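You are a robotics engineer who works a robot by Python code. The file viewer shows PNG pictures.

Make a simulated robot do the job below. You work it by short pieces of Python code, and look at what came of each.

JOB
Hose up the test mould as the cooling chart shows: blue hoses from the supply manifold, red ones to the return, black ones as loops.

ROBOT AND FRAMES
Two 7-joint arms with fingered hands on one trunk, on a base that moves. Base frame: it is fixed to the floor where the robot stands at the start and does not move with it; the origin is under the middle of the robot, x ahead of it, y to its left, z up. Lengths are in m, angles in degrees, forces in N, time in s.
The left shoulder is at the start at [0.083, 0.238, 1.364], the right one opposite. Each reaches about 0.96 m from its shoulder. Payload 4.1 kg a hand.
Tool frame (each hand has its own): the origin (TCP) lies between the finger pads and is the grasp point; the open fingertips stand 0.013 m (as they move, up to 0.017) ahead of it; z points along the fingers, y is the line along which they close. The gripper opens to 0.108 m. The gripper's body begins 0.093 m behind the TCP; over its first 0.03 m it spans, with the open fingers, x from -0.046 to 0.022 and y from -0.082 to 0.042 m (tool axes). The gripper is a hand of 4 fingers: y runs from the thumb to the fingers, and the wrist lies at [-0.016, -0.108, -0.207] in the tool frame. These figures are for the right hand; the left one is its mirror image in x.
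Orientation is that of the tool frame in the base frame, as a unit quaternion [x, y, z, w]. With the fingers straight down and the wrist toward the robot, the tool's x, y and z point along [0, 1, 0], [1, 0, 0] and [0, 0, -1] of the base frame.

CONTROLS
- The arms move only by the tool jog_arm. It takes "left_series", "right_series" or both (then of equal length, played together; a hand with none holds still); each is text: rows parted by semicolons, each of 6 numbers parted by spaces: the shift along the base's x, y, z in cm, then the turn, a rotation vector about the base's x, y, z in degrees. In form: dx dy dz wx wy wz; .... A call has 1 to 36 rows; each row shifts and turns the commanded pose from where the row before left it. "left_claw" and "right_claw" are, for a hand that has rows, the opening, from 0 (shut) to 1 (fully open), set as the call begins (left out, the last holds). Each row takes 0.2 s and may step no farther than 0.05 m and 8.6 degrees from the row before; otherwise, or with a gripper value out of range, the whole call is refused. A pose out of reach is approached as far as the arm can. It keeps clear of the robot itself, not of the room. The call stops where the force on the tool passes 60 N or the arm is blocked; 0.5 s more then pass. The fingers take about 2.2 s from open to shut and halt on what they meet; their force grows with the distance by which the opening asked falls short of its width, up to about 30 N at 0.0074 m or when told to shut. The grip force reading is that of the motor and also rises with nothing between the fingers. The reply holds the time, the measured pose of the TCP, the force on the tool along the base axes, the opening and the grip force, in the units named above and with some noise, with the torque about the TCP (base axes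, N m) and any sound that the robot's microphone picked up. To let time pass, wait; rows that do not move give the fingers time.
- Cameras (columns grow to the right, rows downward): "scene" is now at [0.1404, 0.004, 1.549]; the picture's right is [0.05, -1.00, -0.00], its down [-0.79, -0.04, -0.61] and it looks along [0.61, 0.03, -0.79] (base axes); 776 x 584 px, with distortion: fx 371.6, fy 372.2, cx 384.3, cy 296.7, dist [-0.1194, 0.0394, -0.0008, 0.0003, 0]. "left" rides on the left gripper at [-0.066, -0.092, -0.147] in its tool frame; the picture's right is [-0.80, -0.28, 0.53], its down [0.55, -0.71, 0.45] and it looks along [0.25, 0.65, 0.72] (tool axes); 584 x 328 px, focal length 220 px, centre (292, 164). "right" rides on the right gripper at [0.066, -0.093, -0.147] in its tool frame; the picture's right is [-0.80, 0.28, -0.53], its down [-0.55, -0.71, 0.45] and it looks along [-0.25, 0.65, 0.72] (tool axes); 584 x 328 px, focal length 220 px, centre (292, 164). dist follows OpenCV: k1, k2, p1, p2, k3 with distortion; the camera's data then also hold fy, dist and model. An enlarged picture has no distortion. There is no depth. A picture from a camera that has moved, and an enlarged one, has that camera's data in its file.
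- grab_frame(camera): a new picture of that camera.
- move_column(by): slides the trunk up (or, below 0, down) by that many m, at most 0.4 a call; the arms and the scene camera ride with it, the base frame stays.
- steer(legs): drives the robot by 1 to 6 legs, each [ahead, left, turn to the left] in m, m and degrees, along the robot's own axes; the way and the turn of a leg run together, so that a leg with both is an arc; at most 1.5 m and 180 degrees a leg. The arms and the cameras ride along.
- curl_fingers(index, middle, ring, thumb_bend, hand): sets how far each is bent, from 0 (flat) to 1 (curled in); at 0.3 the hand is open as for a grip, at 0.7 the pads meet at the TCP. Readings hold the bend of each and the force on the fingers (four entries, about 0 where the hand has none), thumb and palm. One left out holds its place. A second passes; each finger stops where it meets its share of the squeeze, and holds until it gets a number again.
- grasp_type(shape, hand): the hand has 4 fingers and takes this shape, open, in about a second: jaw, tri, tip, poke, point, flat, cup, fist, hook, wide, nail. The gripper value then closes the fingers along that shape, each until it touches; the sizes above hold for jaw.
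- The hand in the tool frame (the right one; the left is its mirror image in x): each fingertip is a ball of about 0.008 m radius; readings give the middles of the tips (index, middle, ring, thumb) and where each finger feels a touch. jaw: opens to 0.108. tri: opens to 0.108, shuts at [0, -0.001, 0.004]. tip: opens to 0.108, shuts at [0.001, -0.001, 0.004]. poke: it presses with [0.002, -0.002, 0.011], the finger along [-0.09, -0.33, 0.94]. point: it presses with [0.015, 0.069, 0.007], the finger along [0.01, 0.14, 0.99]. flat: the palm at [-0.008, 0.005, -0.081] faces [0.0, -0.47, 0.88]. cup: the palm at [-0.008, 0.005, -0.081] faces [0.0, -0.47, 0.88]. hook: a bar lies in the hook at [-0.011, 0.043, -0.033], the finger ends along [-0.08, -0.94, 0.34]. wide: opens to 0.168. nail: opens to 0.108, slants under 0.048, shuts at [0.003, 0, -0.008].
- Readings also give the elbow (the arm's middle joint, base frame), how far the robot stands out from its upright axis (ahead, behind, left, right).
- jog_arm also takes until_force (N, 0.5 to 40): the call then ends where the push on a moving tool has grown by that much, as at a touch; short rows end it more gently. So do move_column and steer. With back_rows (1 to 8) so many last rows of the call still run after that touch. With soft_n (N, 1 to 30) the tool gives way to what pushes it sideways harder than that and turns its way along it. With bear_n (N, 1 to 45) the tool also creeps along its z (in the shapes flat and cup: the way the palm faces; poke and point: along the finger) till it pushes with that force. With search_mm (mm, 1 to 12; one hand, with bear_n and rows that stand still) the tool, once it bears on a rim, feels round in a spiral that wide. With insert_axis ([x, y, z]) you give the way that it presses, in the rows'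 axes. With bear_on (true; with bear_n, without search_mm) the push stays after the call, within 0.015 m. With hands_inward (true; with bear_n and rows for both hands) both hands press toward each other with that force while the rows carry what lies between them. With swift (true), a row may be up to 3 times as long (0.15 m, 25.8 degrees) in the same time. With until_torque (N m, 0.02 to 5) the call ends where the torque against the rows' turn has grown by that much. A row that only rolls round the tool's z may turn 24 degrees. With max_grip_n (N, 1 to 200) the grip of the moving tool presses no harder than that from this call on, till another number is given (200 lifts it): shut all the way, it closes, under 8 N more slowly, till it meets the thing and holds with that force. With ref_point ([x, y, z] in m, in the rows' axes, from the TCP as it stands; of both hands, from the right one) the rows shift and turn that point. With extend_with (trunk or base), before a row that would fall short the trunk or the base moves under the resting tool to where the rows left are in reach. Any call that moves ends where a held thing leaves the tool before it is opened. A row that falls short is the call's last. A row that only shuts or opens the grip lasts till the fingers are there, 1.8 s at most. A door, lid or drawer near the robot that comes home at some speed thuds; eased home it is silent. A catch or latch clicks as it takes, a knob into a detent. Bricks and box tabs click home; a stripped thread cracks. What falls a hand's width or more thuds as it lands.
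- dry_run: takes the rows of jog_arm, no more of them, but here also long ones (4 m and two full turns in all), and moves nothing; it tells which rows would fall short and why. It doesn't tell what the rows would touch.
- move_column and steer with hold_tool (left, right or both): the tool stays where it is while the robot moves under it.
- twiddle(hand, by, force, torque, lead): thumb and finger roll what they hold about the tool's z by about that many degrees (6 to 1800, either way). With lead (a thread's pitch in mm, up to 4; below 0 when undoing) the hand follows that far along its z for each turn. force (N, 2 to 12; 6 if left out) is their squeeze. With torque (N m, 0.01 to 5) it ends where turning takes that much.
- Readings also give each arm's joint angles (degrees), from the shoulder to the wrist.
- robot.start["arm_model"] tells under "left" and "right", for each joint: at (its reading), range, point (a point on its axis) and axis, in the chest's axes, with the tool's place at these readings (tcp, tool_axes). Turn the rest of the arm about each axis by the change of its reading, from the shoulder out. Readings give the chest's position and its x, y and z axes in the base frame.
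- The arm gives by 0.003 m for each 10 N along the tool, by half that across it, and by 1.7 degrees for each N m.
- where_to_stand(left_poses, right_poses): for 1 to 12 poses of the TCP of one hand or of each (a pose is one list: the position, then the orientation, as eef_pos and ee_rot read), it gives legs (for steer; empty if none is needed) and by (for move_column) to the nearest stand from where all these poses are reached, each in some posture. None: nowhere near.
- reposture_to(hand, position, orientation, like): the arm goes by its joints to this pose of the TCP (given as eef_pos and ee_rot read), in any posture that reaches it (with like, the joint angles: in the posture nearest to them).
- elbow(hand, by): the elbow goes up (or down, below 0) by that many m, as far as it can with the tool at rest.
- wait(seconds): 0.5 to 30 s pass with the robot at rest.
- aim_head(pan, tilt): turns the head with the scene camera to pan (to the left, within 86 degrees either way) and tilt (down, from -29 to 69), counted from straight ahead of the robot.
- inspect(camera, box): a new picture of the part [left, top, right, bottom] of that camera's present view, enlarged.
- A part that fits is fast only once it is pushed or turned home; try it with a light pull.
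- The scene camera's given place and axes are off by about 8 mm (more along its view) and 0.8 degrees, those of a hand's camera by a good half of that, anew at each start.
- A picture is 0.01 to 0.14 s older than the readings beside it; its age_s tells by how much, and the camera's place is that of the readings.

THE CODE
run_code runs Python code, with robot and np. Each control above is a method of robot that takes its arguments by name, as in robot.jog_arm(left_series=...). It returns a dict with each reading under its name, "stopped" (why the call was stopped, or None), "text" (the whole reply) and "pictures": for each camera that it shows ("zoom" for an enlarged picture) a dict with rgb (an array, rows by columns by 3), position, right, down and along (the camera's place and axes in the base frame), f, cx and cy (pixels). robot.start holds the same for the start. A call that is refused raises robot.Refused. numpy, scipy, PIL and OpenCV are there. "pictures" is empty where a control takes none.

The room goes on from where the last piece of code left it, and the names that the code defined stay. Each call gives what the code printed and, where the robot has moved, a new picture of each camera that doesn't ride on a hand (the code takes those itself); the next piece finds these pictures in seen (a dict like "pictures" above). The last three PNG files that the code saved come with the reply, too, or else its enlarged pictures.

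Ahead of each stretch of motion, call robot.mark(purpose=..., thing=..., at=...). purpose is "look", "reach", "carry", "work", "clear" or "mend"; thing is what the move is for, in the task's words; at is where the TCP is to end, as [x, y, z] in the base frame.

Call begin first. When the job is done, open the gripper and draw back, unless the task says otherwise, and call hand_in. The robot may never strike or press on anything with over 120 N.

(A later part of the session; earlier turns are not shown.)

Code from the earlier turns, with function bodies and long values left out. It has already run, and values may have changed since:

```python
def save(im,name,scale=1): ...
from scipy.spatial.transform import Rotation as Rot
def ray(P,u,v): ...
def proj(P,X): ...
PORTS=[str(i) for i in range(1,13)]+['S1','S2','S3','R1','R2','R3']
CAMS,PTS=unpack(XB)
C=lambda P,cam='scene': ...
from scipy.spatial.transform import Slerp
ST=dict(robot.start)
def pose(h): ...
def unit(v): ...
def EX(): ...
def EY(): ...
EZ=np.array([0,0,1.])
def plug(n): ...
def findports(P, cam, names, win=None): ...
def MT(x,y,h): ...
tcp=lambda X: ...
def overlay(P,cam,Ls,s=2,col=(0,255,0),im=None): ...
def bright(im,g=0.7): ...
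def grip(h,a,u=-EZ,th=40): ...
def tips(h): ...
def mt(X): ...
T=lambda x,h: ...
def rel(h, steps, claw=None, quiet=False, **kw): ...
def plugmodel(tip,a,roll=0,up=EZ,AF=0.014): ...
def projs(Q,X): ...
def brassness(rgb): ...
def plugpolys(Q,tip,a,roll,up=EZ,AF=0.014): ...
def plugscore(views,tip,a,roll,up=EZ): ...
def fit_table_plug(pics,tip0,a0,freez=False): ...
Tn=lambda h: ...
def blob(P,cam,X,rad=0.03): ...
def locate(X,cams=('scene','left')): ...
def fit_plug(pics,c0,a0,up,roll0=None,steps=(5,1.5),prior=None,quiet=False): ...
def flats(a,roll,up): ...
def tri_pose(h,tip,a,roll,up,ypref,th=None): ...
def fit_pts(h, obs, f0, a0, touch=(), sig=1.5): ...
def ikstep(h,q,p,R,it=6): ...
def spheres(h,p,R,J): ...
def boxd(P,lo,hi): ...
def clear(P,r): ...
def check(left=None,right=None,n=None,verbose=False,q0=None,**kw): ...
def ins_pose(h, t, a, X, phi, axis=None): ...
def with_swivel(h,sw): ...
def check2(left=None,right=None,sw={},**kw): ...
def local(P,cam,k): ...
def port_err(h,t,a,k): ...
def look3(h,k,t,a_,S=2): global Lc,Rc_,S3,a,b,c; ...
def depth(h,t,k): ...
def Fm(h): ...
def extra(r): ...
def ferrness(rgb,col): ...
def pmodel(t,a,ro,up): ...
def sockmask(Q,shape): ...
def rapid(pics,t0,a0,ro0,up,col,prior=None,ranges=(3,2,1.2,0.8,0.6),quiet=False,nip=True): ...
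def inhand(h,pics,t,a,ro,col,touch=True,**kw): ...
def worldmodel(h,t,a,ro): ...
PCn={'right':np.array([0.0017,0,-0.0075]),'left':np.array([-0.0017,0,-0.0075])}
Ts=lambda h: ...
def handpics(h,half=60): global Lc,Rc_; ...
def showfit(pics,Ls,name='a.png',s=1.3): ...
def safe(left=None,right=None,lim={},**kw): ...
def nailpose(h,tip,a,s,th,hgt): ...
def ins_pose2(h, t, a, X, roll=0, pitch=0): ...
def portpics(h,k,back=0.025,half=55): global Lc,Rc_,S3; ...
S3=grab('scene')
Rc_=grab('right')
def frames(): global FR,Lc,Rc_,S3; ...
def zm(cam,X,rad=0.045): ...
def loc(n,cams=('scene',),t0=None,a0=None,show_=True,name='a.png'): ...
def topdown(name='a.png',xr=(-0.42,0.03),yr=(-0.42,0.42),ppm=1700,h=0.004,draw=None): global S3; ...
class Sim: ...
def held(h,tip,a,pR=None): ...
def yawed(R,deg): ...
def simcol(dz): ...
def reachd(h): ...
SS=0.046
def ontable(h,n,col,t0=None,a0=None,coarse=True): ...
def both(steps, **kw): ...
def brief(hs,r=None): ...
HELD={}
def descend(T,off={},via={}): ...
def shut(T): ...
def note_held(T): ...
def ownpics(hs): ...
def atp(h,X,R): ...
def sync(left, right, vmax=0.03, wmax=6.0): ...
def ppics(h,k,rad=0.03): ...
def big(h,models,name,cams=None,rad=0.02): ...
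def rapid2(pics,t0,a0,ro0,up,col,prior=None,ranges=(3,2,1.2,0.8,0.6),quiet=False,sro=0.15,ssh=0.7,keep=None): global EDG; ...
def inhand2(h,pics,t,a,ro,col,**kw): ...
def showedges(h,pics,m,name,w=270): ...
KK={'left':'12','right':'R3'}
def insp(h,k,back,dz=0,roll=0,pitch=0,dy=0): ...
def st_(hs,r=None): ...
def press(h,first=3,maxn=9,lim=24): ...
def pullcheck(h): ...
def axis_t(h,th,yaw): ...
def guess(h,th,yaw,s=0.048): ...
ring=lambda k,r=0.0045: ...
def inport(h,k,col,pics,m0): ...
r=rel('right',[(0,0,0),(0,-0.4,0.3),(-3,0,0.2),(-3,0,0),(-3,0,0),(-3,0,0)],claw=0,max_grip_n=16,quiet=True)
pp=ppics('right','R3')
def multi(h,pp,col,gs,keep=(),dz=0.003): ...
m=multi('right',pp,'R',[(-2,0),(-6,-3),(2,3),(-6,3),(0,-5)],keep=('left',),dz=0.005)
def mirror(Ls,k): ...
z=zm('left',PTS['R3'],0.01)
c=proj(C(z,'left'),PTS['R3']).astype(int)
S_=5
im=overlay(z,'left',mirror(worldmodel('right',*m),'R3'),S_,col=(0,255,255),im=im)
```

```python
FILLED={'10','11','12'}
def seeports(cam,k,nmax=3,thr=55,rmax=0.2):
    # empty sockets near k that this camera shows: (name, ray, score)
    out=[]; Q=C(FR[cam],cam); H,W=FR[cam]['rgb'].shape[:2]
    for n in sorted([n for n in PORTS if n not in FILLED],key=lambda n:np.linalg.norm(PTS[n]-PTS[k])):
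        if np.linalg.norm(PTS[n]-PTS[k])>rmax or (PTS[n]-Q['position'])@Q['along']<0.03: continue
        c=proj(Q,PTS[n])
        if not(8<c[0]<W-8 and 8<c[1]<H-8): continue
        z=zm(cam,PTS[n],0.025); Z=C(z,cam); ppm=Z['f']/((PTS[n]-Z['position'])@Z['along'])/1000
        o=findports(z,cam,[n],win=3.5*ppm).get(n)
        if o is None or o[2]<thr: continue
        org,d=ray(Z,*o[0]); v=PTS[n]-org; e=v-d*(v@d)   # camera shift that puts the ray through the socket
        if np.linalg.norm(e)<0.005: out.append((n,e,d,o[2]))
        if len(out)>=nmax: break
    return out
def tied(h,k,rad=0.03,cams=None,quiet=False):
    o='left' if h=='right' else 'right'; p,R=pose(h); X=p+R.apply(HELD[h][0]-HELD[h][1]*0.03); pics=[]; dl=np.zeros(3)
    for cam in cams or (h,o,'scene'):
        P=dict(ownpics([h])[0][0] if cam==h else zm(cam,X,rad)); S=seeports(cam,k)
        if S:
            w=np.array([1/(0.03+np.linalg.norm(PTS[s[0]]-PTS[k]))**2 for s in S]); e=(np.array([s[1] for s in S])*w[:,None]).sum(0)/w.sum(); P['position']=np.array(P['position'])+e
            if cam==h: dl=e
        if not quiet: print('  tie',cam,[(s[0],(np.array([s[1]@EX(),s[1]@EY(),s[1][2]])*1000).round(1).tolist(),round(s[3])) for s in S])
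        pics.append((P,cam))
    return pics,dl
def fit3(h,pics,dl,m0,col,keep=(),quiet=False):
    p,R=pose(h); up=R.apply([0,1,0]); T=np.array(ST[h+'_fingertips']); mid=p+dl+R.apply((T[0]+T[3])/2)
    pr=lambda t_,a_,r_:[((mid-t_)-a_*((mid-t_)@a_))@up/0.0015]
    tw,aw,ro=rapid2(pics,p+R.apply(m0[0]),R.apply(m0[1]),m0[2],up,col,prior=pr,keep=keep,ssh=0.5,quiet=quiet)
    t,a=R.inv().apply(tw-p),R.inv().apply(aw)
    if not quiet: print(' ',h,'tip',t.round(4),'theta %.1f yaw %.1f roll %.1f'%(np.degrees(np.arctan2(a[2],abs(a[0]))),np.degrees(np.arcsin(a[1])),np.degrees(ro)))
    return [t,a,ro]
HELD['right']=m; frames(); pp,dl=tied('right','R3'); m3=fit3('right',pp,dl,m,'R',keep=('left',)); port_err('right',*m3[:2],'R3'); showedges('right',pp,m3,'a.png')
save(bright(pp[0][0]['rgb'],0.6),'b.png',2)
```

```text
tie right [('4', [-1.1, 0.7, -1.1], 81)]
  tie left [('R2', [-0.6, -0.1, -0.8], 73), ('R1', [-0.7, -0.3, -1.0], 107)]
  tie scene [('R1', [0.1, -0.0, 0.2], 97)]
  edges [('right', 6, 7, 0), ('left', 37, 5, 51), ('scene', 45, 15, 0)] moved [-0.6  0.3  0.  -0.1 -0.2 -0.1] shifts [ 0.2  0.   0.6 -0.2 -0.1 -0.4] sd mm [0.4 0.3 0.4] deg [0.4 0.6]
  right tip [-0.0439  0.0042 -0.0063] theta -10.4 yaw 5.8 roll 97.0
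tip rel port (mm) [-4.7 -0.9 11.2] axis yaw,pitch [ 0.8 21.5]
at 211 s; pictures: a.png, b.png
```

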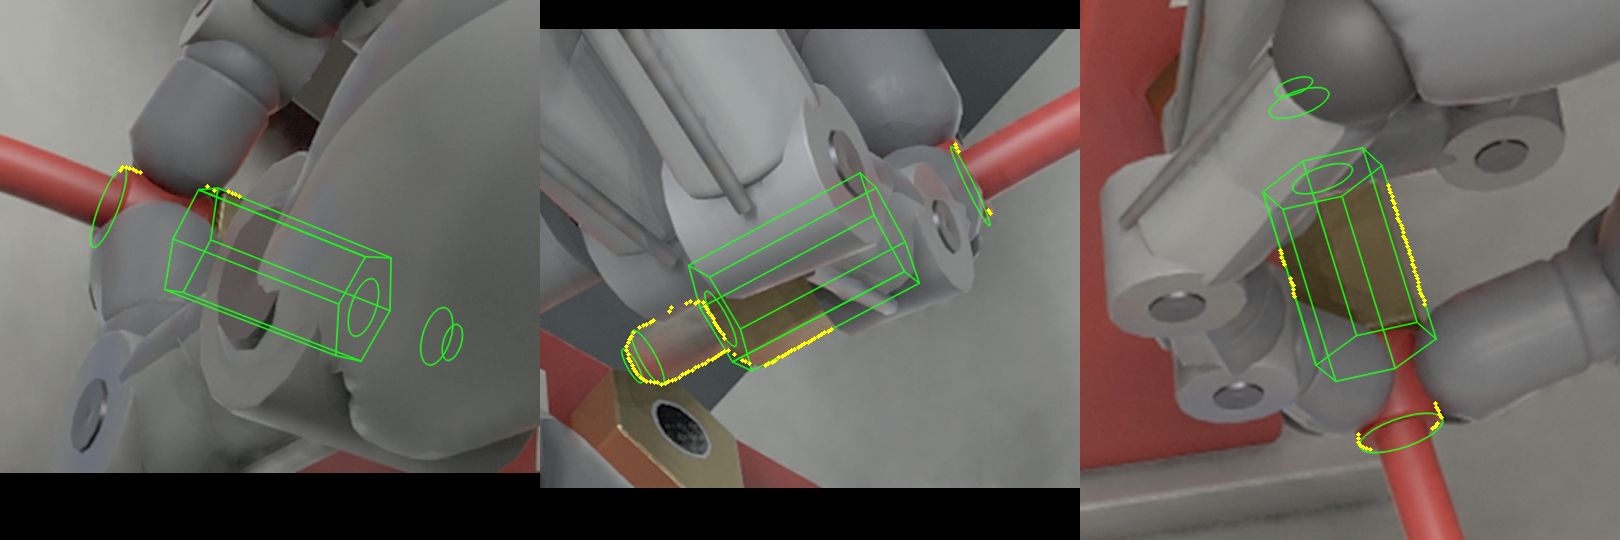

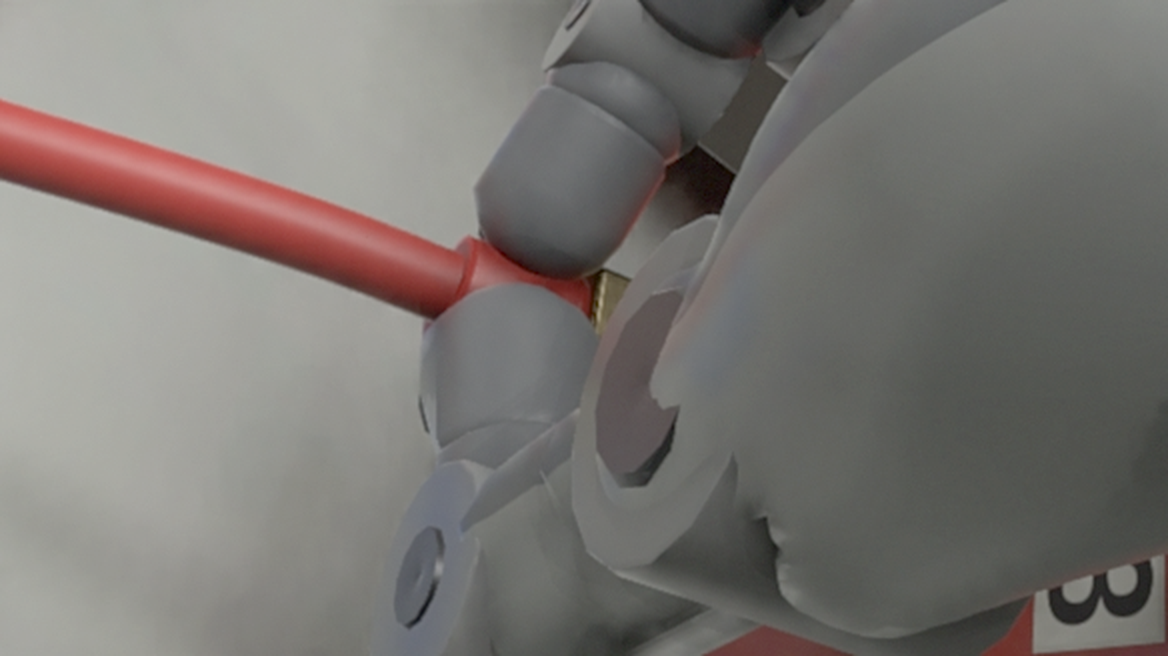

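```python
HELD['right']=m3
def close_up(cam,k,name='b.png',models=(),S_=5):
    z=zm(cam,PTS[k],0.01); Q=C(z,cam); c=proj(Q,PTS[k]-EX()*0.005); ppm=Q['f']/((PTS[k]-Q['position'])@Q['along'])/1000; S_=24/ppm
    im=overlay(z,cam,list(models),S_); c=(c*S_).astype(int); im=np.pad(im,((500,500),(500,500),(0,0))); save(bright(im[c[1]+130:c[1]+870,c[0]:c[0]+1000],0.5),name)
r=rel('right',[(0,-0.2,-4),(0.5,-0.2,-4),(1.3,-0.2,-2.5),(1.2,0,-1.2)],claw=0,quiet=True); st_(['right'],r)
frames(); pp,dl=tied('right','R3'); m3=fit3('right',pp,dl,HELD['right'],'R',keep=('left',)); port_err('right',*m3[:2],'R3'); showedges('right',pp,m3,'a.png'); close_up('left','R3')
```

```text
right tip [-1.5 -1.  -1.1] F [ 0.5 -0.4  0. ] T [-0.02, 0.04, -0.02] w 0.0 ff [9.2, 0.0, 0.0, 0.0, 8.8, 0.0]
  t 212.3  []
  tie right [('4', [-1.7, 1.0, -0.2], 72)]
  tie left [('R1', [-0.6, -0.3, -1.0], 103)]
  tie scene [('R1', [0.1, -0.1, 0.2], 97)]
  edges [('right', 5, 3, 0), ('left', 33, 7, 35), ('scene', 48, 16, 0)] moved [-0.9  0.2  1.5  0.6  0.1 -1.8] shifts [-0.   0.1  0.5 -0.3 -0.3 -0.5] sd mm [0.5 0.4 0.4] deg [0.5 0.5]
  right tip [-0.0432  0.0052 -0.0081] theta -10.5 yaw 6.9 roll 86.6
tip rel port (mm) [-2.4 -0.   0.5] axis yaw,pitch [ 2.1 21.5]
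at 212 s; pictures: scene, a.png, b.png
```

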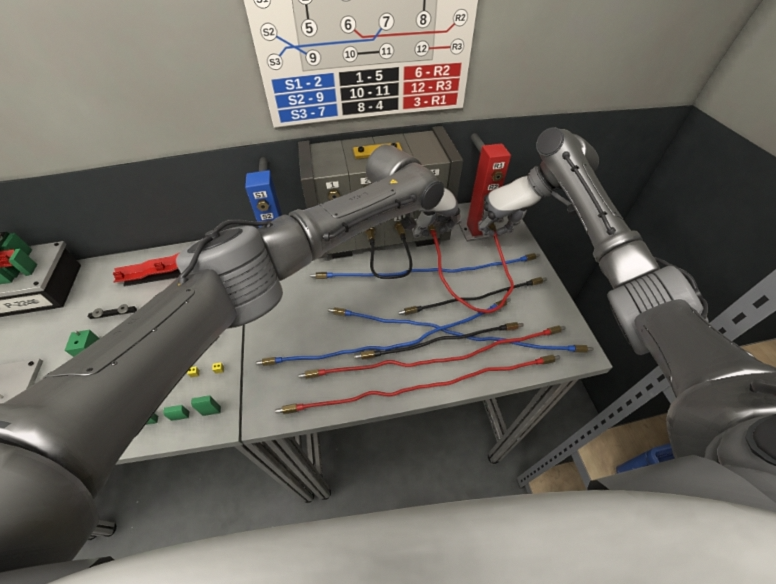

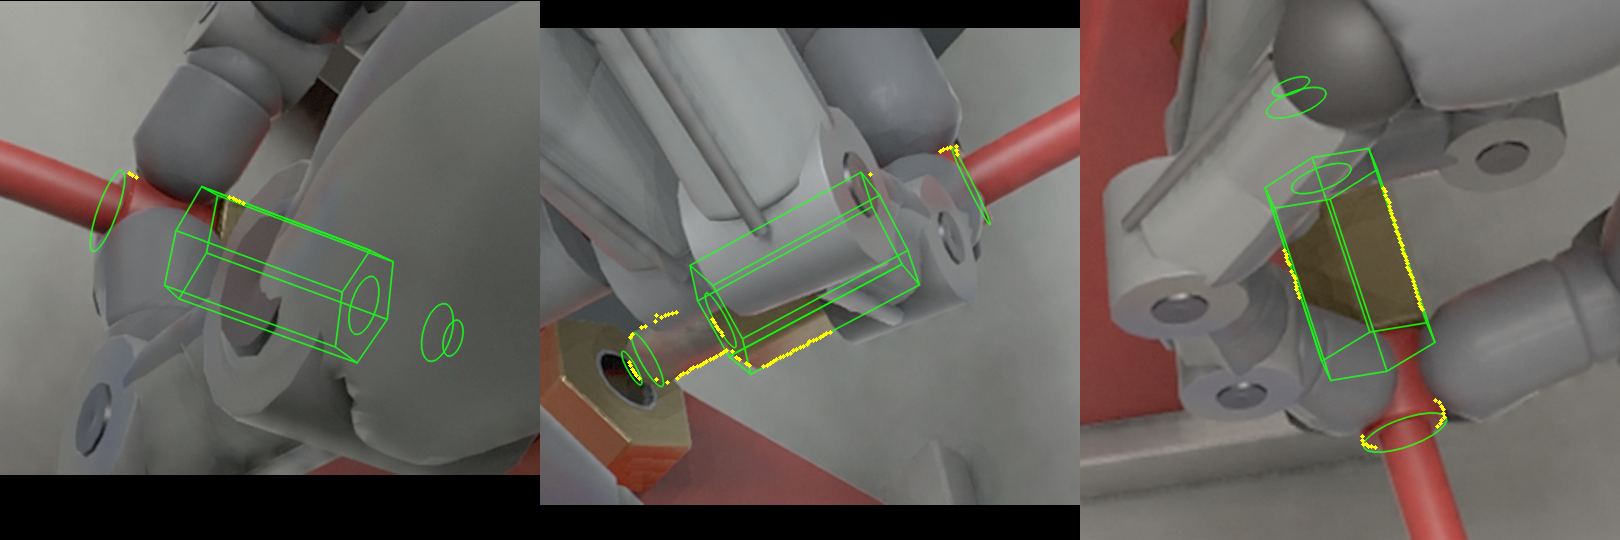

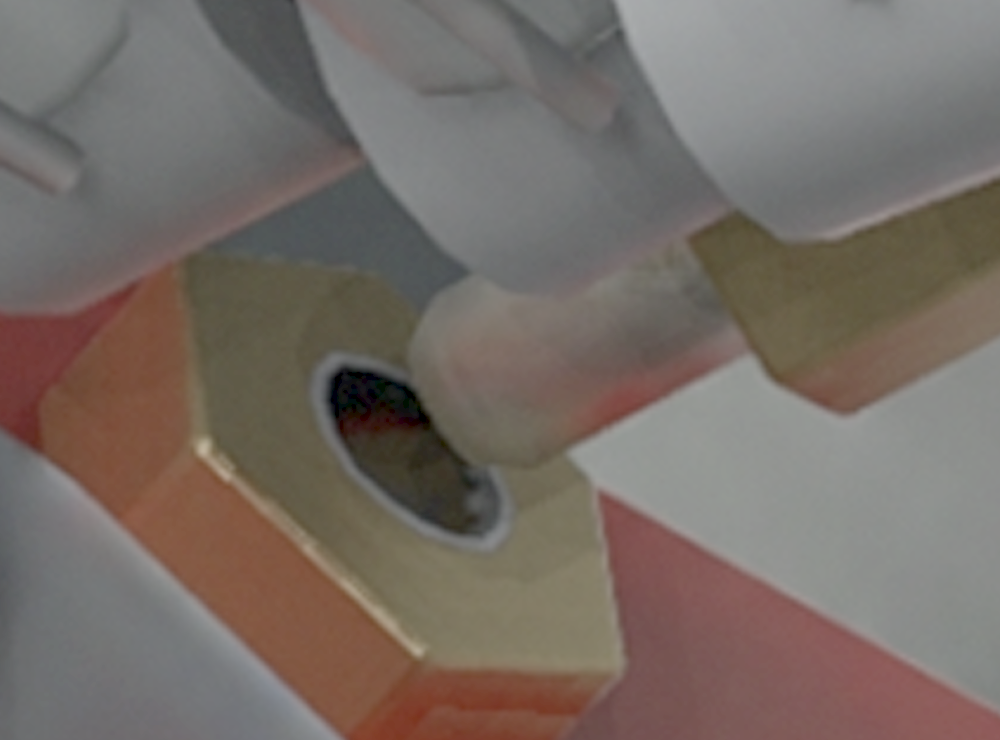

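```python
HELD['right']=m3
r=rel('right',[(1.8,-0.4,-0.6),(1.8,0,0),(1.8,0,0.5)],claw=0,quiet=True); st_(['right'],r); print(ST['right_fingertips'])
frames(); pp,dl=tied('right','R3'); m3=fit3('right',pp,dl,HELD['right'],'R'); port_err('right',*m3[:2],'R3'); close_up('left','R3')
```

```text
right tip [0.8 0.5 0.9] F [-1.8  0.3  0.6] T [-0.01, 0.01, -0.01] w 0.0 ff [10.1, 0.0, 0.1, 0.0, 9.8, 0.0]
  t 213.4  []
[[0.0034, 0.0094, -0.0057], [-0.0088, -0.002, -0.0644], [-0.0271, -0.005, -0.0709], [0.0021, -0.0114, -0.0069]]
  tie right [('4', [-0.0, 0.0, -1.3], 77)]
  tie left [('R1', [-0.7, -0.3, -1.0], 99)]
  tie scene [('R1', [0.1, -0.1, 0.2], 97)]
  edges [('right', 5, 7, 0), ('left', 28, 12, 0), ('scene', 44, 14, 0)] moved [ 2.3 -1.  -1.4  1.1  1.2 -0.2] shifts [ 0.   0.3  0.3 -0.6 -0.6 -0.2] sd mm [0.4 0.3 0.4] deg [0.5 0.6]
  right tip [-0.0448  0.0056 -0.0076] theta -12.6 yaw 8.8 roll 85.6
tip rel port (mm) [2.5 0.8 0.7] axis yaw,pitch [ 4.2 23.4]
at 213 s; pictures: scene, b.png
```

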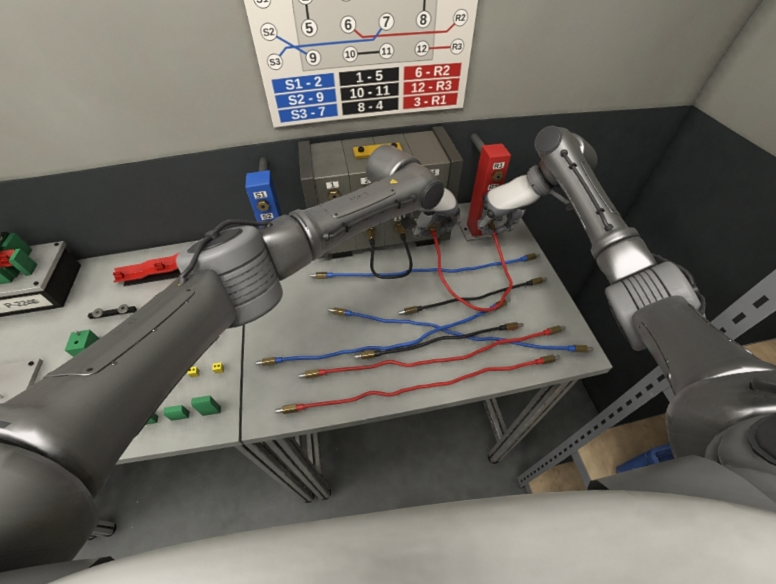

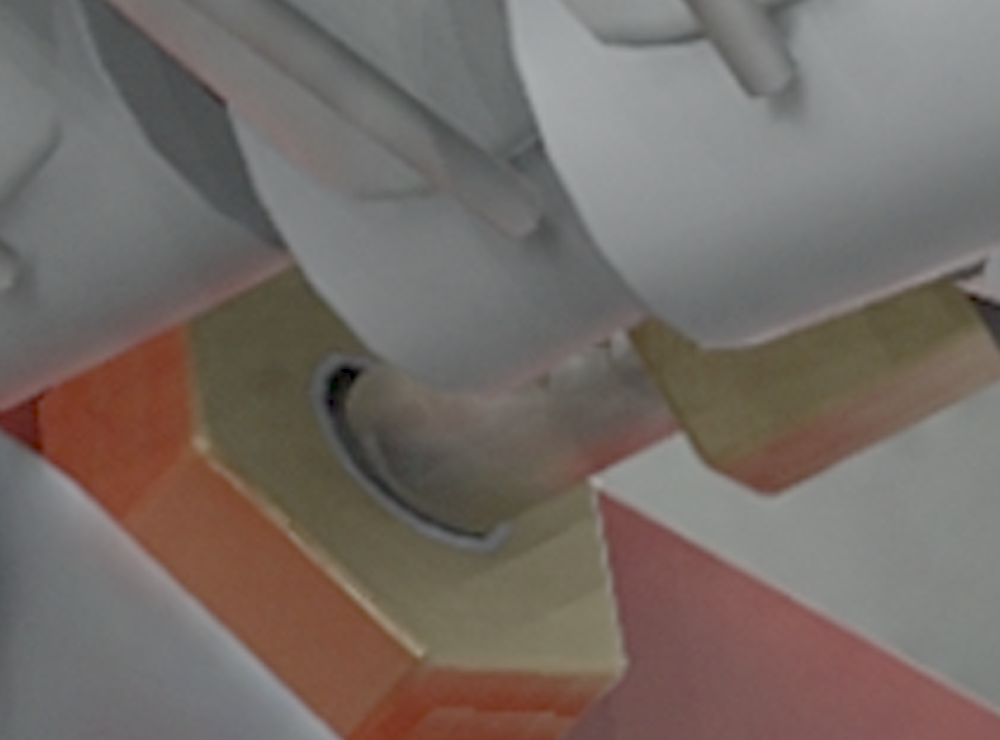

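```python
HELD['right']=m3
r=rel('right',[(-0.2,0.4,2.4)]*2+[(0,0.4,2.4)]*3+[(0.7,0.3,2.4)]*2,claw=0,quiet=True); st_(['right'],r); print(ST['right_fingertips'],ST['right_touch'])
frames(); HELD['right']=guess('right',10,4); pp,dl=tied('right','R3'); m3=multi('right',pp,'R',[(10,4),(6,4),(13,6)],dz=0.006); m3=fit3('right',pp,dl,m3,'R'); port_err('right',*m3[:2],'R3'); close_up('left','R3'); showedges('right',pp,m3,'a.png')
```

```text
right tip [ 3.6  2.  17.2] F [-2.4 -1.2 -2.5] T [0.01, 0.1, -0.05] w 0.0 ff [18.9, 0.0, 0.0, 0.0, 18.4, 0.0]
  t 215.3  []
[[0.003, 0.0084, -0.0066], [-0.0096, -0.0023, -0.063], [-0.0271, -0.005, -0.0709], [0.0018, -0.0109, -0.0087]] [[-0.0001, 0.0043, 0.0003], None, None, [-0.0023, -0.0063, -0.001]]
  tie right [('4', [-0.2, 0.1, -0.7], 86)]
  tie left [('R1', [-0.7, -0.4, -0.9], 107)]
  tie scene [('R1', [0.2, 0.0, 0.2], 95)]
  edges [('right', 9, 13, 0), ('left', 53, 17, 0), ('scene', 29, 21, 0)] moved [ 0.1 -0.1 -0.2 -0.1 -0.3  0.1] shifts [ 0.3  0.3  0.4 -0.5 -0.5 -0.1] sd mm [0.5 0.4 0.5] deg [0.4 0.4]
right tip [-0.0426  0.0036  0.0102] theta 12.0 yaw 5.8 roll 96.5
  edges [('right', 9, 12, 0), ('left', 53, 15, 0), ('scene', 31, 21, 0)] moved [-0.   0.   0.1 -0.   0.  -0.1] shifts [ 0.3  0.3  0.4 -0.5 -0.4 -0.1] sd mm [0.4 0.3 0.4] deg [0.4 0.4]
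  right tip [-0.0426  0.0035  0.0101] theta 12.0 yaw 5.8 roll 95.9
tip rel port (mm) [ 4.6 -0.1 -0.6] axis yaw,pitch [ 0.5 -1. ]
at 215 s; pictures: scene, b.png, a.png
```

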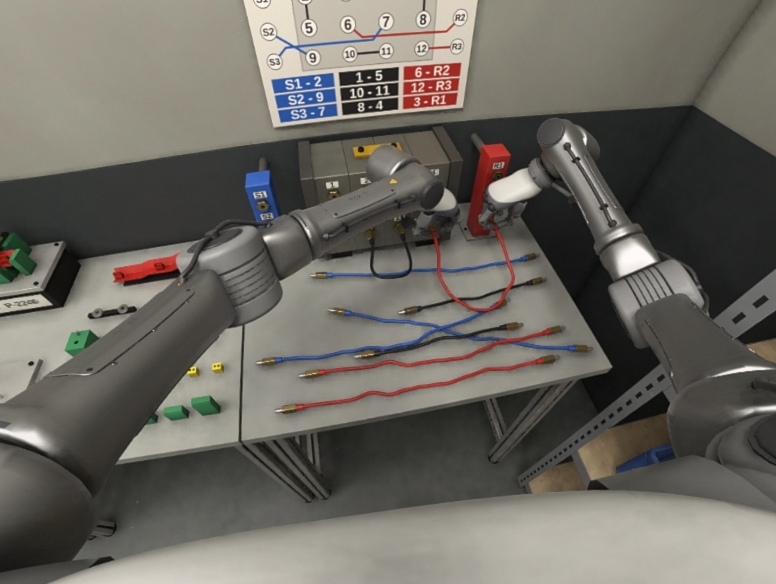

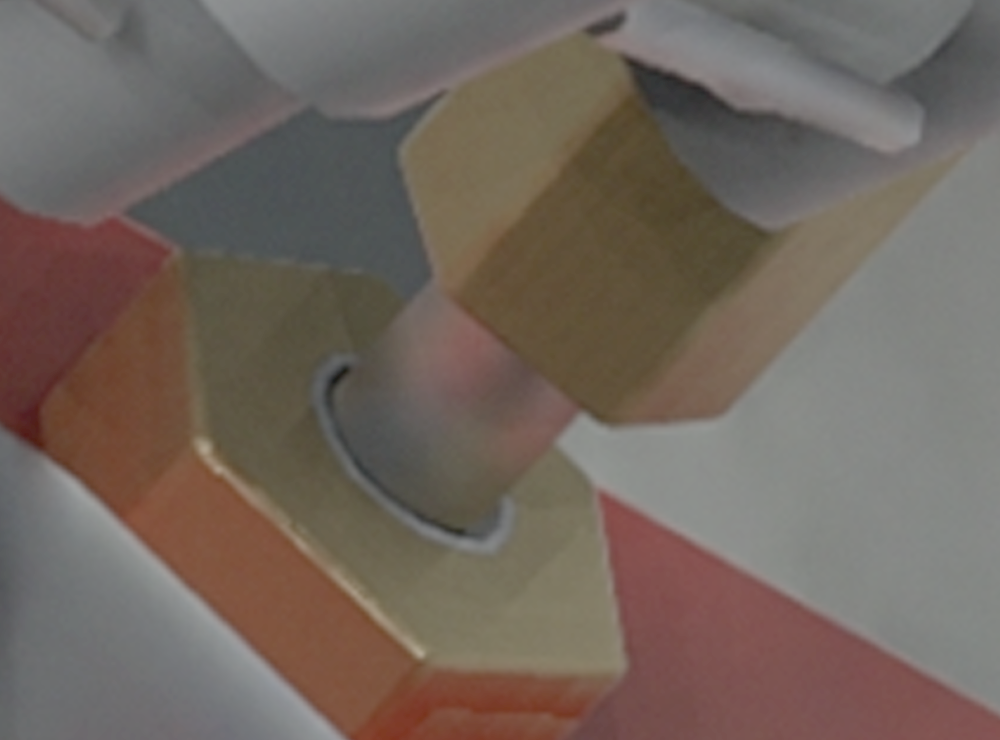

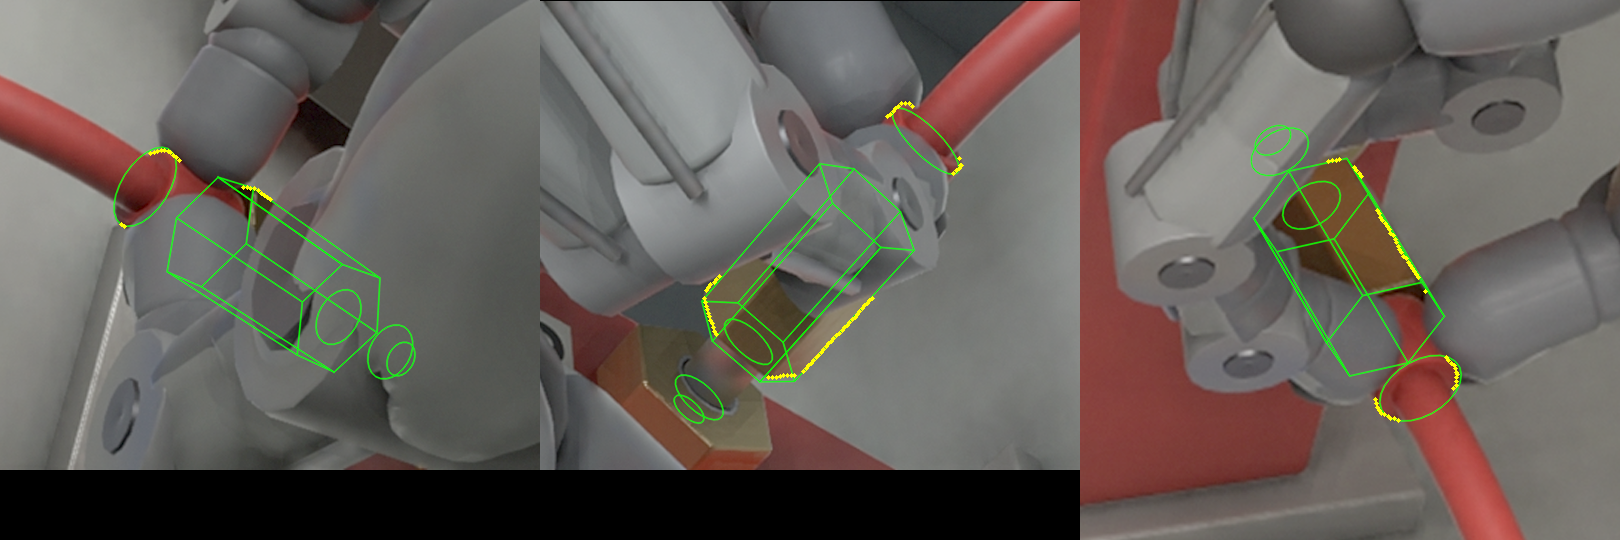

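```python
HELD['right']=m3
robot.mark(purpose='work',thing='red hose plug into R3',at=[float(v) for v in insp('right','R3',-0.014)[0]])
r=rel('right',[(2.3,-0.3,-0.8),(2.3,0,-0.4)],claw=0,quiet=True); st_(['right'],r)
r=rel('right',[(1,0,0),(2,0,0),(2,0,0)],claw=0,max_grip_n=40,quiet=True); st_(['right'],r); sn='snap' in r['text']
for i in range(5):
    if sn or -Fm('right')[0]>29: break
    r=rel('right',[(2.5,0,0)],claw=0,quiet=True); st_(['right'],r); sn='snap' in r['text']
print(sn,ST['right_fingertips'],ST['right_touch'])
frames(); pp,dl=tied('right','R3'); m3=fit3('right',pp,dl,m3,'R'); port_err('right',*m3[:2],'R3'); close_up('left','R3')
```

```text
right tip [ 8.6  0.  -0.9] F [-5.7 -0.3 -1.2] T [-0.01, 0.06, -0.05] w 0.0 ff [19.7, 0.1, 0.0, 0.0, 18.4, 0.1]
  t 216.2  []
  right tip [10.7 -1.  -1.9] F [-14.6  -1.   -0.4] T [0.01, 0.04, -0.04] w 0.0 ff [30.6, 0.0, 0.0, 0.0, 30.0, 0.0]
  t 217.3  []
  right tip [13.7 -1.  -3.5] F [-12.1  -1.   -1.2] T [-0.06, 0.05, -0.07] w 0.0 ff [30.5, 0.0, 0.1, 0.0, 32.7, 0.1]
  t 218.0  []
  right tip [16.   0.4 -1.5] F [-15.7   0.8  -2.3] T [0.0, -0.07, -0.02] w 0.0 ff [31.6, 0.0, 2.4, 0.0, 33.2, 0.0]
  t 218.7  ['heard: snap']
True [[0.0044, 0.0078, -0.0069], [-0.0096, -0.0023, -0.063], [-0.0271, -0.005, -0.0709], [0.0018, -0.0109, -0.0087]] [[0.0008, 0.005, 0.0008], None, [-0.0361, 0.0094, -0.042], [-0.0031, -0.006, 0.0002]]
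  tie right [('4', [-0.1, 0.0, -0.8], 76)]
  tie left []
  tie scene []
  edges [('right', 7, 15, 0), ('left', 50, 4, 0), ('scene', 30, 20, 0)] moved [-0.1 -0.6 -0.4  0.4  1.4  1.2] shifts [-0.2 -0.1 -0.3  0.4  0.4  0.1] sd mm [0.4 0.3 0.4] deg [0.4 0.5]
  right tip [-0.0427  0.0034  0.0089] theta 9.6 yaw 6.5 roll 102.8
tip rel port (mm) [15.9  0.2 -0.3] axis yaw,pitch [1.4 1.3]
at 219 s; pictures: scene, b.png
```

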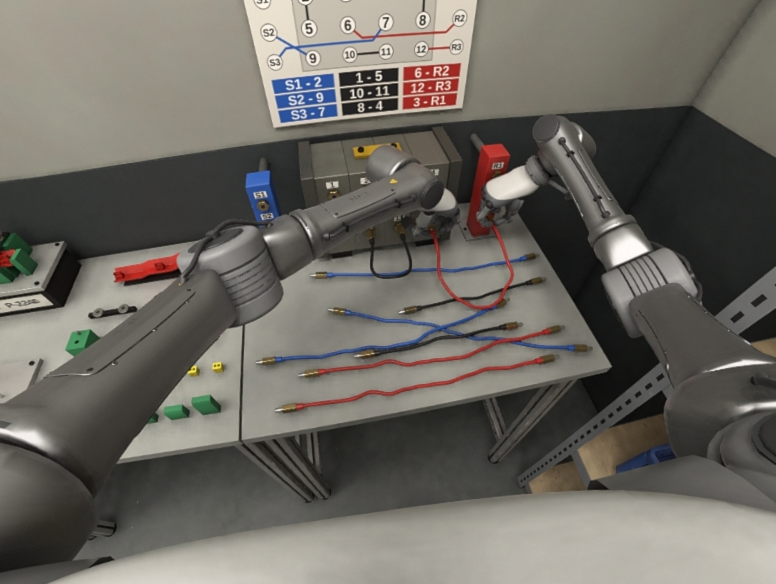

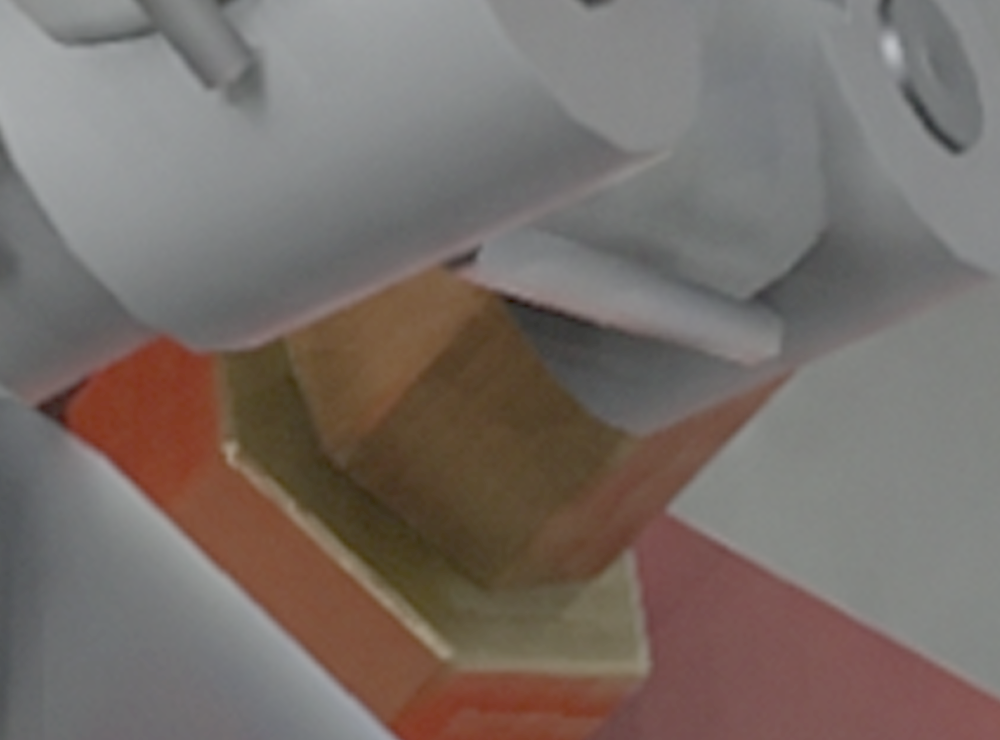

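```python
HELD['right']=m3; ok=pullcheck('right'); print(ok)
def release(h):
    robot.mark(purpose='clear',thing='plug in '+KK[h],at=[float(v) for v in pose(h)[0]])
    r=rel(h,[(min(Fm(h)[0]/2.5,3),0,0),(0,0,0),(0,0,0)],claw=0.2,quiet=True); st_([h],r)
if ok: release('right'); FILLED|={'R3'}
frames(); loc('K2L',show_=False); loc('K2R',show_=False)
tL,aL=plug('K2L'); tR,aR=plug('K2R')
def mid(R0,R1,f): return Slerp([0,1],Rot.concatenate([R0,R1]))(f)
def away(h,d=(-0.012,0,0.03)):
    p,R=pose(h); return (p+EX()*d[0]+EY()*d[1]+EZ*d[2],R,0.015)
for th in (15,12):
  hl=nailpose('left',tL,aL,SS,th,0.026); hr=nailpose('right',tR,aR,SS,th,0.026)
  with Sim() as s:
    L=[away('left'),atp('left',MT(-0.13,-0.04,0.11),mid(pose('left')[1],hl[1],0.5)),(hl[0]+EZ*0.03,hl[1]),hl]
    Rr=[away('right'),atp('right',MT(-0.10,-0.30,0.11),mid(pose('right')[1],hr[1],0.5)),(hr[0]+EZ*0.03,hr[1]),hr]
    s.go(*sync(L,Rr))
```

```text
right tip [14.9  1.1 -0.4] F [ 6.  -1.8 -1.9] T [-0.07, 0.03, -0.04] w 0.0 ff [30.1, 0.0, 0.7, 0.1, 28.6, 0.0]
  t 219.8  []
True
  right tip [14.1  1.   1.4] F [ 0.4 -0.1 -0.5] T [0.0, -0.05, -0.02] w 0.0184 ff [0.0, 0.0, 0.2, 0.0, 0.0, 0.1]
  t 220.9  []
plug centre [-0.1811 -0.0195  0.007 ] yaw 93.9 score 369
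plug centre [-0.1589 -0.3244  0.007 ] yaw -85.7 score 449
22 rows; near: {'l table': (7, 21, 11), 'l mould': (1, 0, 10), 'r table': (7, 21, 11), 'r mould': (44, 0, 8), 'r manif': (-3, 0, 10), 'r shelf': (20, 8, 22), 'arms': (5, 21, [21, 21])} ik err {'left': np.float64(0.2), 'right': np.float64(0.2)} joint margin {'left': (9, np.int64(6)), 'right': (24, np.int64(6))} TCP gap max 0.275
   left end q [  48.   -8.  -70.   71.    1. -102.   80.] elbow [0.337 0.308 1.058]
   right end q [  9.  24.  -4. 106.   9. -73.   2.] elbow [ 0.16  -0.198  0.969]
22 rows; near: {'l table': (7, 21, 11), 'l mould': (1, 0, 10), 'r table': (7, 21, 11), 'r mould': (44, 0, 8), 'r manif': (-3, 0, 10), 'r shelf': (19, 8, 22), 'arms': (18, 20, [21, 28])} ik err {'left': np.float64(0.2), 'right': np.float64(0.2)} joint margin {'left': (10, np.int64(6)), 'right': (24, np.int64(6))} TCP gap max 0.274
   left end q [  47.   -7.  -69.   74.    0. -101.   80.] elbow [0.334 0.316 1.052]
   right end q [  9.  24.  -3. 106.  12. -74.   2.] elbow [ 0.161 -0.202  0.971]
at 221 s; pictures: scene, 751_zoom.png, 752_zoom.png
```

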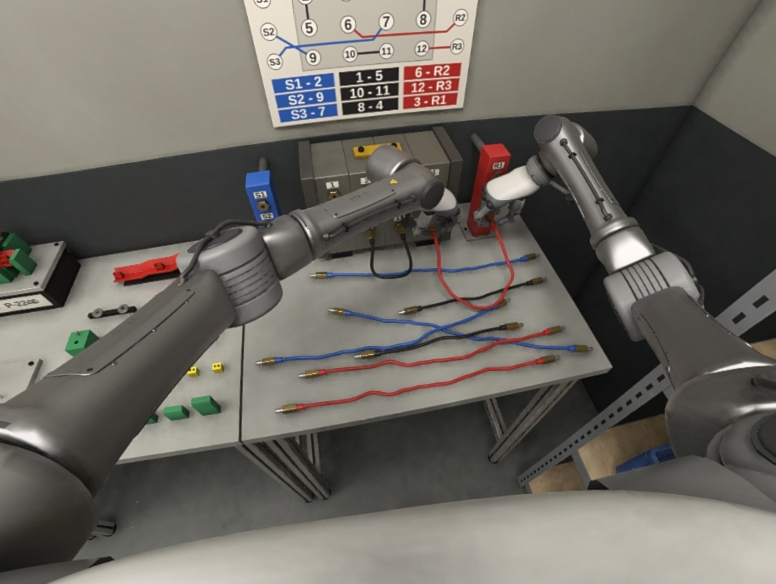

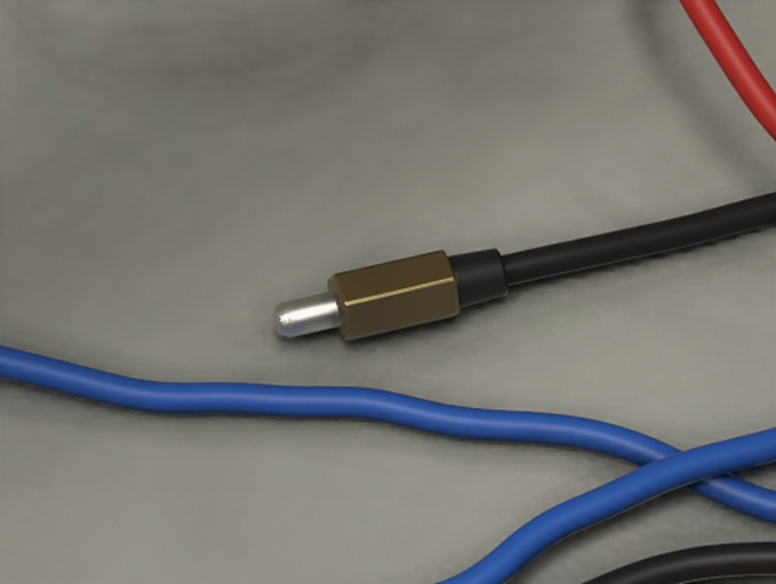

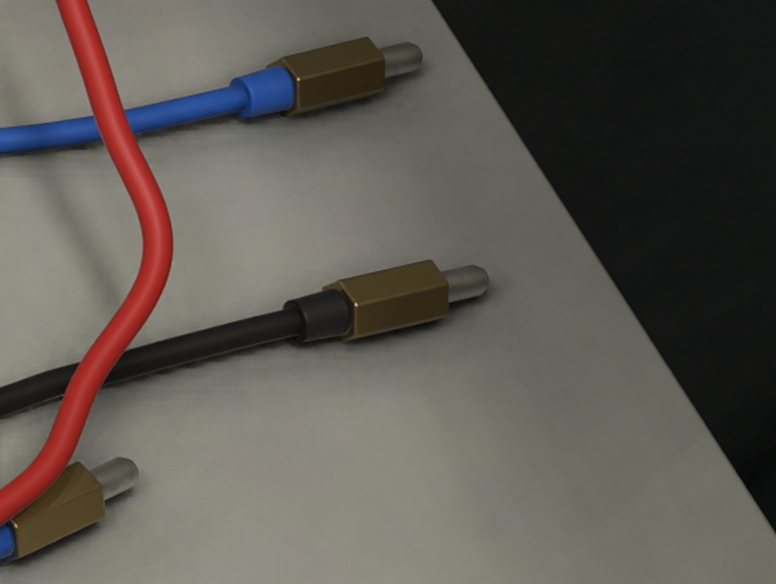

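```python
TH=16
hl=nailpose('left',tL,aL,SS,TH,0.026); hr=nailpose('right',tR,aR,SS,TH,0.026)
gl=nailpose('left',tL,aL,SS,TH,0.009); gr=nailpose('right',tR,aR,SS,TH,0.009)
HELD['left']=guess('left',13,4); HELD['right']=guess('right',13,4)
def pinchm(h,pR=None):
    p,R=pR or pose(h); return mt(p+R.apply(PCn[h]))
for dz in (0.05,0.1):
  print('-----',dz)
  with Sim() as s:
    s.go([away('left',(-0.012,0,0.004))],[away('right',(-0.012,0,0.004))]); simcol(dz)
    L=[atp('left',MT(-0.14,-0.04,0.12),mid(pose('left')[1],hl[1],0.55)),(hl[0]+EZ*0.03,hl[1]),hl]
    Rw=yawed(hr[1],20)
    Rr=[atp('right',MT(-0.09,-0.30,0.12),mid(pose('right')[1],Rw,0.5)),atp('right',MT(-0.14,-0.335,0.07),Rw),atp('right',MT(-0.145,-0.335,0.06),Rw)]
    s.go(*sync(L,Rr))
    s.go(left=[gl])
    s.go(*sync([(gl[0]+EZ*0.012,gl[1]),atp('left',MT(-0.19,-0.04,0.03),yawed(gl[1],-25))],[atp('right',MT(-0.15,-0.325,0.05),yawed(hr[1],12)),hr]))
    s.go(right=[gr])
    L=[atp('left',MT(-0.20,-0.04,0.035),yawed(gl[1],-25)),atp('left',MT(-0.24,-0.045,0.045),yawed(gl[1],-25)),atp('left',MT(-0.22,-0.05,0.12),yawed(gl[1],-40)),insp('left','8',0.04,0.02),insp('left','8',0.01)]
    Rr=[atp('right',MT(-0.18,-0.302,0.03),gr[1]),atp('right',MT(-0.24,-0.298,0.045),gr[1]),atp('right',MT(-0.215,-0.29,0.12),yawed(gr[1],5)),atp('right',MT(-0.11,-0.285,0.16),yawed(gr[1],35)),atp('right',MT(-0.085,-0.28,0.15),yawed(gr[1],48))]
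    s.go(*sync(L,Rr)); print(reachd('left'),reachd('right'))
    s.go(left=[insp('left','8',-0.024)]); print(reachd('left'))
```

```text
----- 0.05
2 rows; near: {'l mould': (6, 0, 10), 'r mould': (45, 0, 8), 'r manif': (0, 0, 10), 'arms': (35, 0, [2, 2])} ik err {'left': np.float64(0.1), 'right': np.float64(0.1)} joint margin {'left': (24, np.int64(2)), 'right': (26, np.int64(6))} TCP gap max 0.143
   left end q [ 70.   2. -64.  56.  64. -49. -22.] elbow [0.429 0.334 1.18 ]
   right end q [ 42.  37. -11.  68.  76. -89. -79.] elbow [ 0.345 -0.24   1.117]
19 rows; near: {'l table': (7, 18, 11), 'l mould': (15, 0, 8), 'r table': (41, 18, 11), 'r manif': (7, 0, 10), 'r shelf': (26, 6, 22), 'arms': (43, 0, [2, 2])} ik err {'left': np.float64(0.2), 'right': np.float64(0.1)} joint margin {'left': (12, np.int64(2)), 'right': (27, np.int64(6))} TCP gap max 0.308
   left end q [ 45. -11. -70.  62.  -3. -96.  80.] elbow [0.315 0.295 1.093]
   right end q [ 10.  29.   0. 100.  30. -66. -23.] elbow [ 0.164 -0.232  1.037]
2 rows; near: {'l table': (-9, 1, 11), 'r table': (41, 0, 11)} ik err {'left': np.float64(0.1), 'right': np.float64(0.0)} joint margin {'left': (11, np.int64(2)), 'right': (44, np.int64(4))} TCP gap max 0.31
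   left end q [ 44. -12. -71.  60.  -3. -93.  81.] elbow [0.311 0.293 1.091]
8 rows; near: {'l table': (-6, 0, 11), 'r table': (7, 7, 11), 'arms': (47, 3, [21, 21])} ik err {'left': np.float64(0.1), 'right': np.float64(0.1)} joint margin {'left': (12, np.int64(2)), 'right': (39, np.int64(2))} TCP gap max 0.305
   left end q [ 44.  -1. -75.  78.  -2. -85.  65.] elbow [0.329 0.36  1.083]
   right end q [  8.  16.  -0.  99.   4. -66.  -5.] elbow [ 0.153 -0.154  1.001]
2 rows; near: {'l table': (11, 0, 11), 'r table': (-9, 1, 11), 'arms': (45, 1, [21, 27])} ik err {'left': np.float64(0.0), 'right': np.float64(0.1)} joint margin {'left': (22, np.int64(2)), 'right': (39, np.int64(2))} TCP gap max 0.275
   right end q [  8.  16.  -0.  97.   3. -64.  -5.] elbow [ 0.15  -0.151  1.   ]
20 rows; near: {'l table': (13, 0, 11), 'l mould': (26, 19, 9), 'r table': (1, 0, 11), 'r manif': (39, 19, 8), 'r shelf': (47, 19, 22), 'arms': (41, 3, [21, 27])} ik err {'left': np.float64(0.2), 'right': np.float64(0.0)} joint margin {'left': (22, np.int64(2)), 'right': (23, np.int64(4))} TCP gap max 0.272
   left end q [ 70.   4. -68.  60.  67. -47. -21.] elbow [0.434 0.349 1.235]
   right end q [ 24.  34.  -0.  96.  53. -78. -44.] elbow [ 0.252 -0.252  1.089]
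(0.722, 76) (0.6, 35)
3 rows; near: {'l mould': (-8, 2, 9), 'r manif': (39, 0, 8), 'r shelf': (47, 0, 22)} ik err {'left': np.float64(0.0), 'right': np.float64(0.0)} joint margin {'left': (22, np.int64(2)), 'right': (37, np.int64(6))} TCP gap max 0.187
   left end q [ 74.  -1. -66.  46.  76. -46. -34.] elbow [0.431 0.312 1.253]
(0.749, 80)
----- 0.1
2 rows; near: {'l mould': (6, 0, 10), 'r mould': (45, 0, 8), 'r manif': (0, 0, 10), 'arms': (35, 0, [2, 2])} ik err {'left': np.float64(0.1), 'right': np.float64(0.1)} joint margin {'left': (24, np.int64(2)), 'right': (26, np.int64(6))} TCP gap max 0.143
   left end q [ 70.   2. -64.  56.  64. -49. -22.] elbow [0.429 0.334 1.18 ]
   right end q [ 42.  37. -11.  68.  76. -89. -79.] elbow [ 0.345 -0.24   1.117]
19 rows; near: {'l table': (7, 18, 11), 'l mould': (19, 0, 8), 'r table': (41, 18, 11), 'r manif': (10, 0, 8), 'r shelf': (35, 6, 22), 'arms': (43, 0, [2, 2])} ik err {'left': np.float64(0.1), 'right': np.float64(0.1)} joint margin {'left': (9, np.int64(2)), 'right': (27, np.int64(6))} TCP gap max 0.308
   left end q [ 42. -14. -70.  52.  -7. -87.  81.] elbow [0.293 0.279 1.134]
   right end q [  9.  26.   0.  93.  28. -60. -27.] elbow [ 0.16  -0.213  1.076]
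2 rows; near: {'l table': (-9, 1, 11), 'r table': (41, 0, 11)} ik err {'left': np.float64(0.2), 'right': np.float64(0.0)} joint margin {'left': (8, np.int64(2)), 'right': (49, np.int64(2))} TCP gap max 0.31
   left end q [ 41. -15. -71.  48.  -7. -84.  82.] elbow [0.29  0.274 1.134]
8 rows; near: {'l table': (-6, 0, 11), 'r table': (7, 7, 11), 'arms': (47, 3, [21, 21])} ik err {'left': np.float64(0.1), 'right': np.float64(0.2)} joint margin {'left': (8, np.int64(2)), 'right': (35, np.int64(2))} TCP gap max 0.305
   left end q [ 39.  -4. -75.  70.  -6. -78.  65.] elbow [0.305 0.349 1.116]
   right end q [  8.  12.   2.  92.   1. -59.  -8.] elbow [ 0.15  -0.129  1.044]
2 rows; near: {'l table': (11, 0, 11), 'r table': (-9, 1, 11), 'arms': (46, 1, [21, 26])} ik err {'left': np.float64(0.0), 'right': np.float64(0.1)} joint margin {'left': (19, np.int64(2)), 'right': (35, np.int64(2))} TCP gap max 0.275
   right end q [  8.  12.   2.  89.   1. -56.  -8.] elbow [ 0.149 -0.126  1.043]
20 rows; near: {'l table': (13, 0, 11), 'l mould': (26, 19, 9), 'r table': (1, 0, 11), 'r manif': (39, 19, 8), 'arms': (42, 3, [21, 27])} ik err {'left': np.float64(0.1), 'right': np.float64(0.0)} joint margin {'left': (20, np.int64(2)), 'right': (29, np.int64(4))} TCP gap max 0.272
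   left end q [ 69.   1. -72.  53.  70. -42. -25.] elbow [0.424 0.332 1.27 ]
   right end q [ 22.  32.  -1.  92.  52. -73. -49.] elbow [ 0.242 -0.24   1.125]
(0.739, 78) (0.618, 35)
3 rows; near: {'l mould': (-8, 2, 9), 'r manif': (39, 0, 8)} ik err {'left': np.float64(0.1), 'right': np.float64(0.0)} joint margin {'left': (16, np.int64(2)), 'right': (42, np.int64(6))} TCP gap max 0.187
   left end q [ 74.  -7. -67.  31.  83. -42. -45.] elbow [0.413 0.274 1.293]
(0.765, 93)
at 221 s; pictures: none, as the robot has not moved
```

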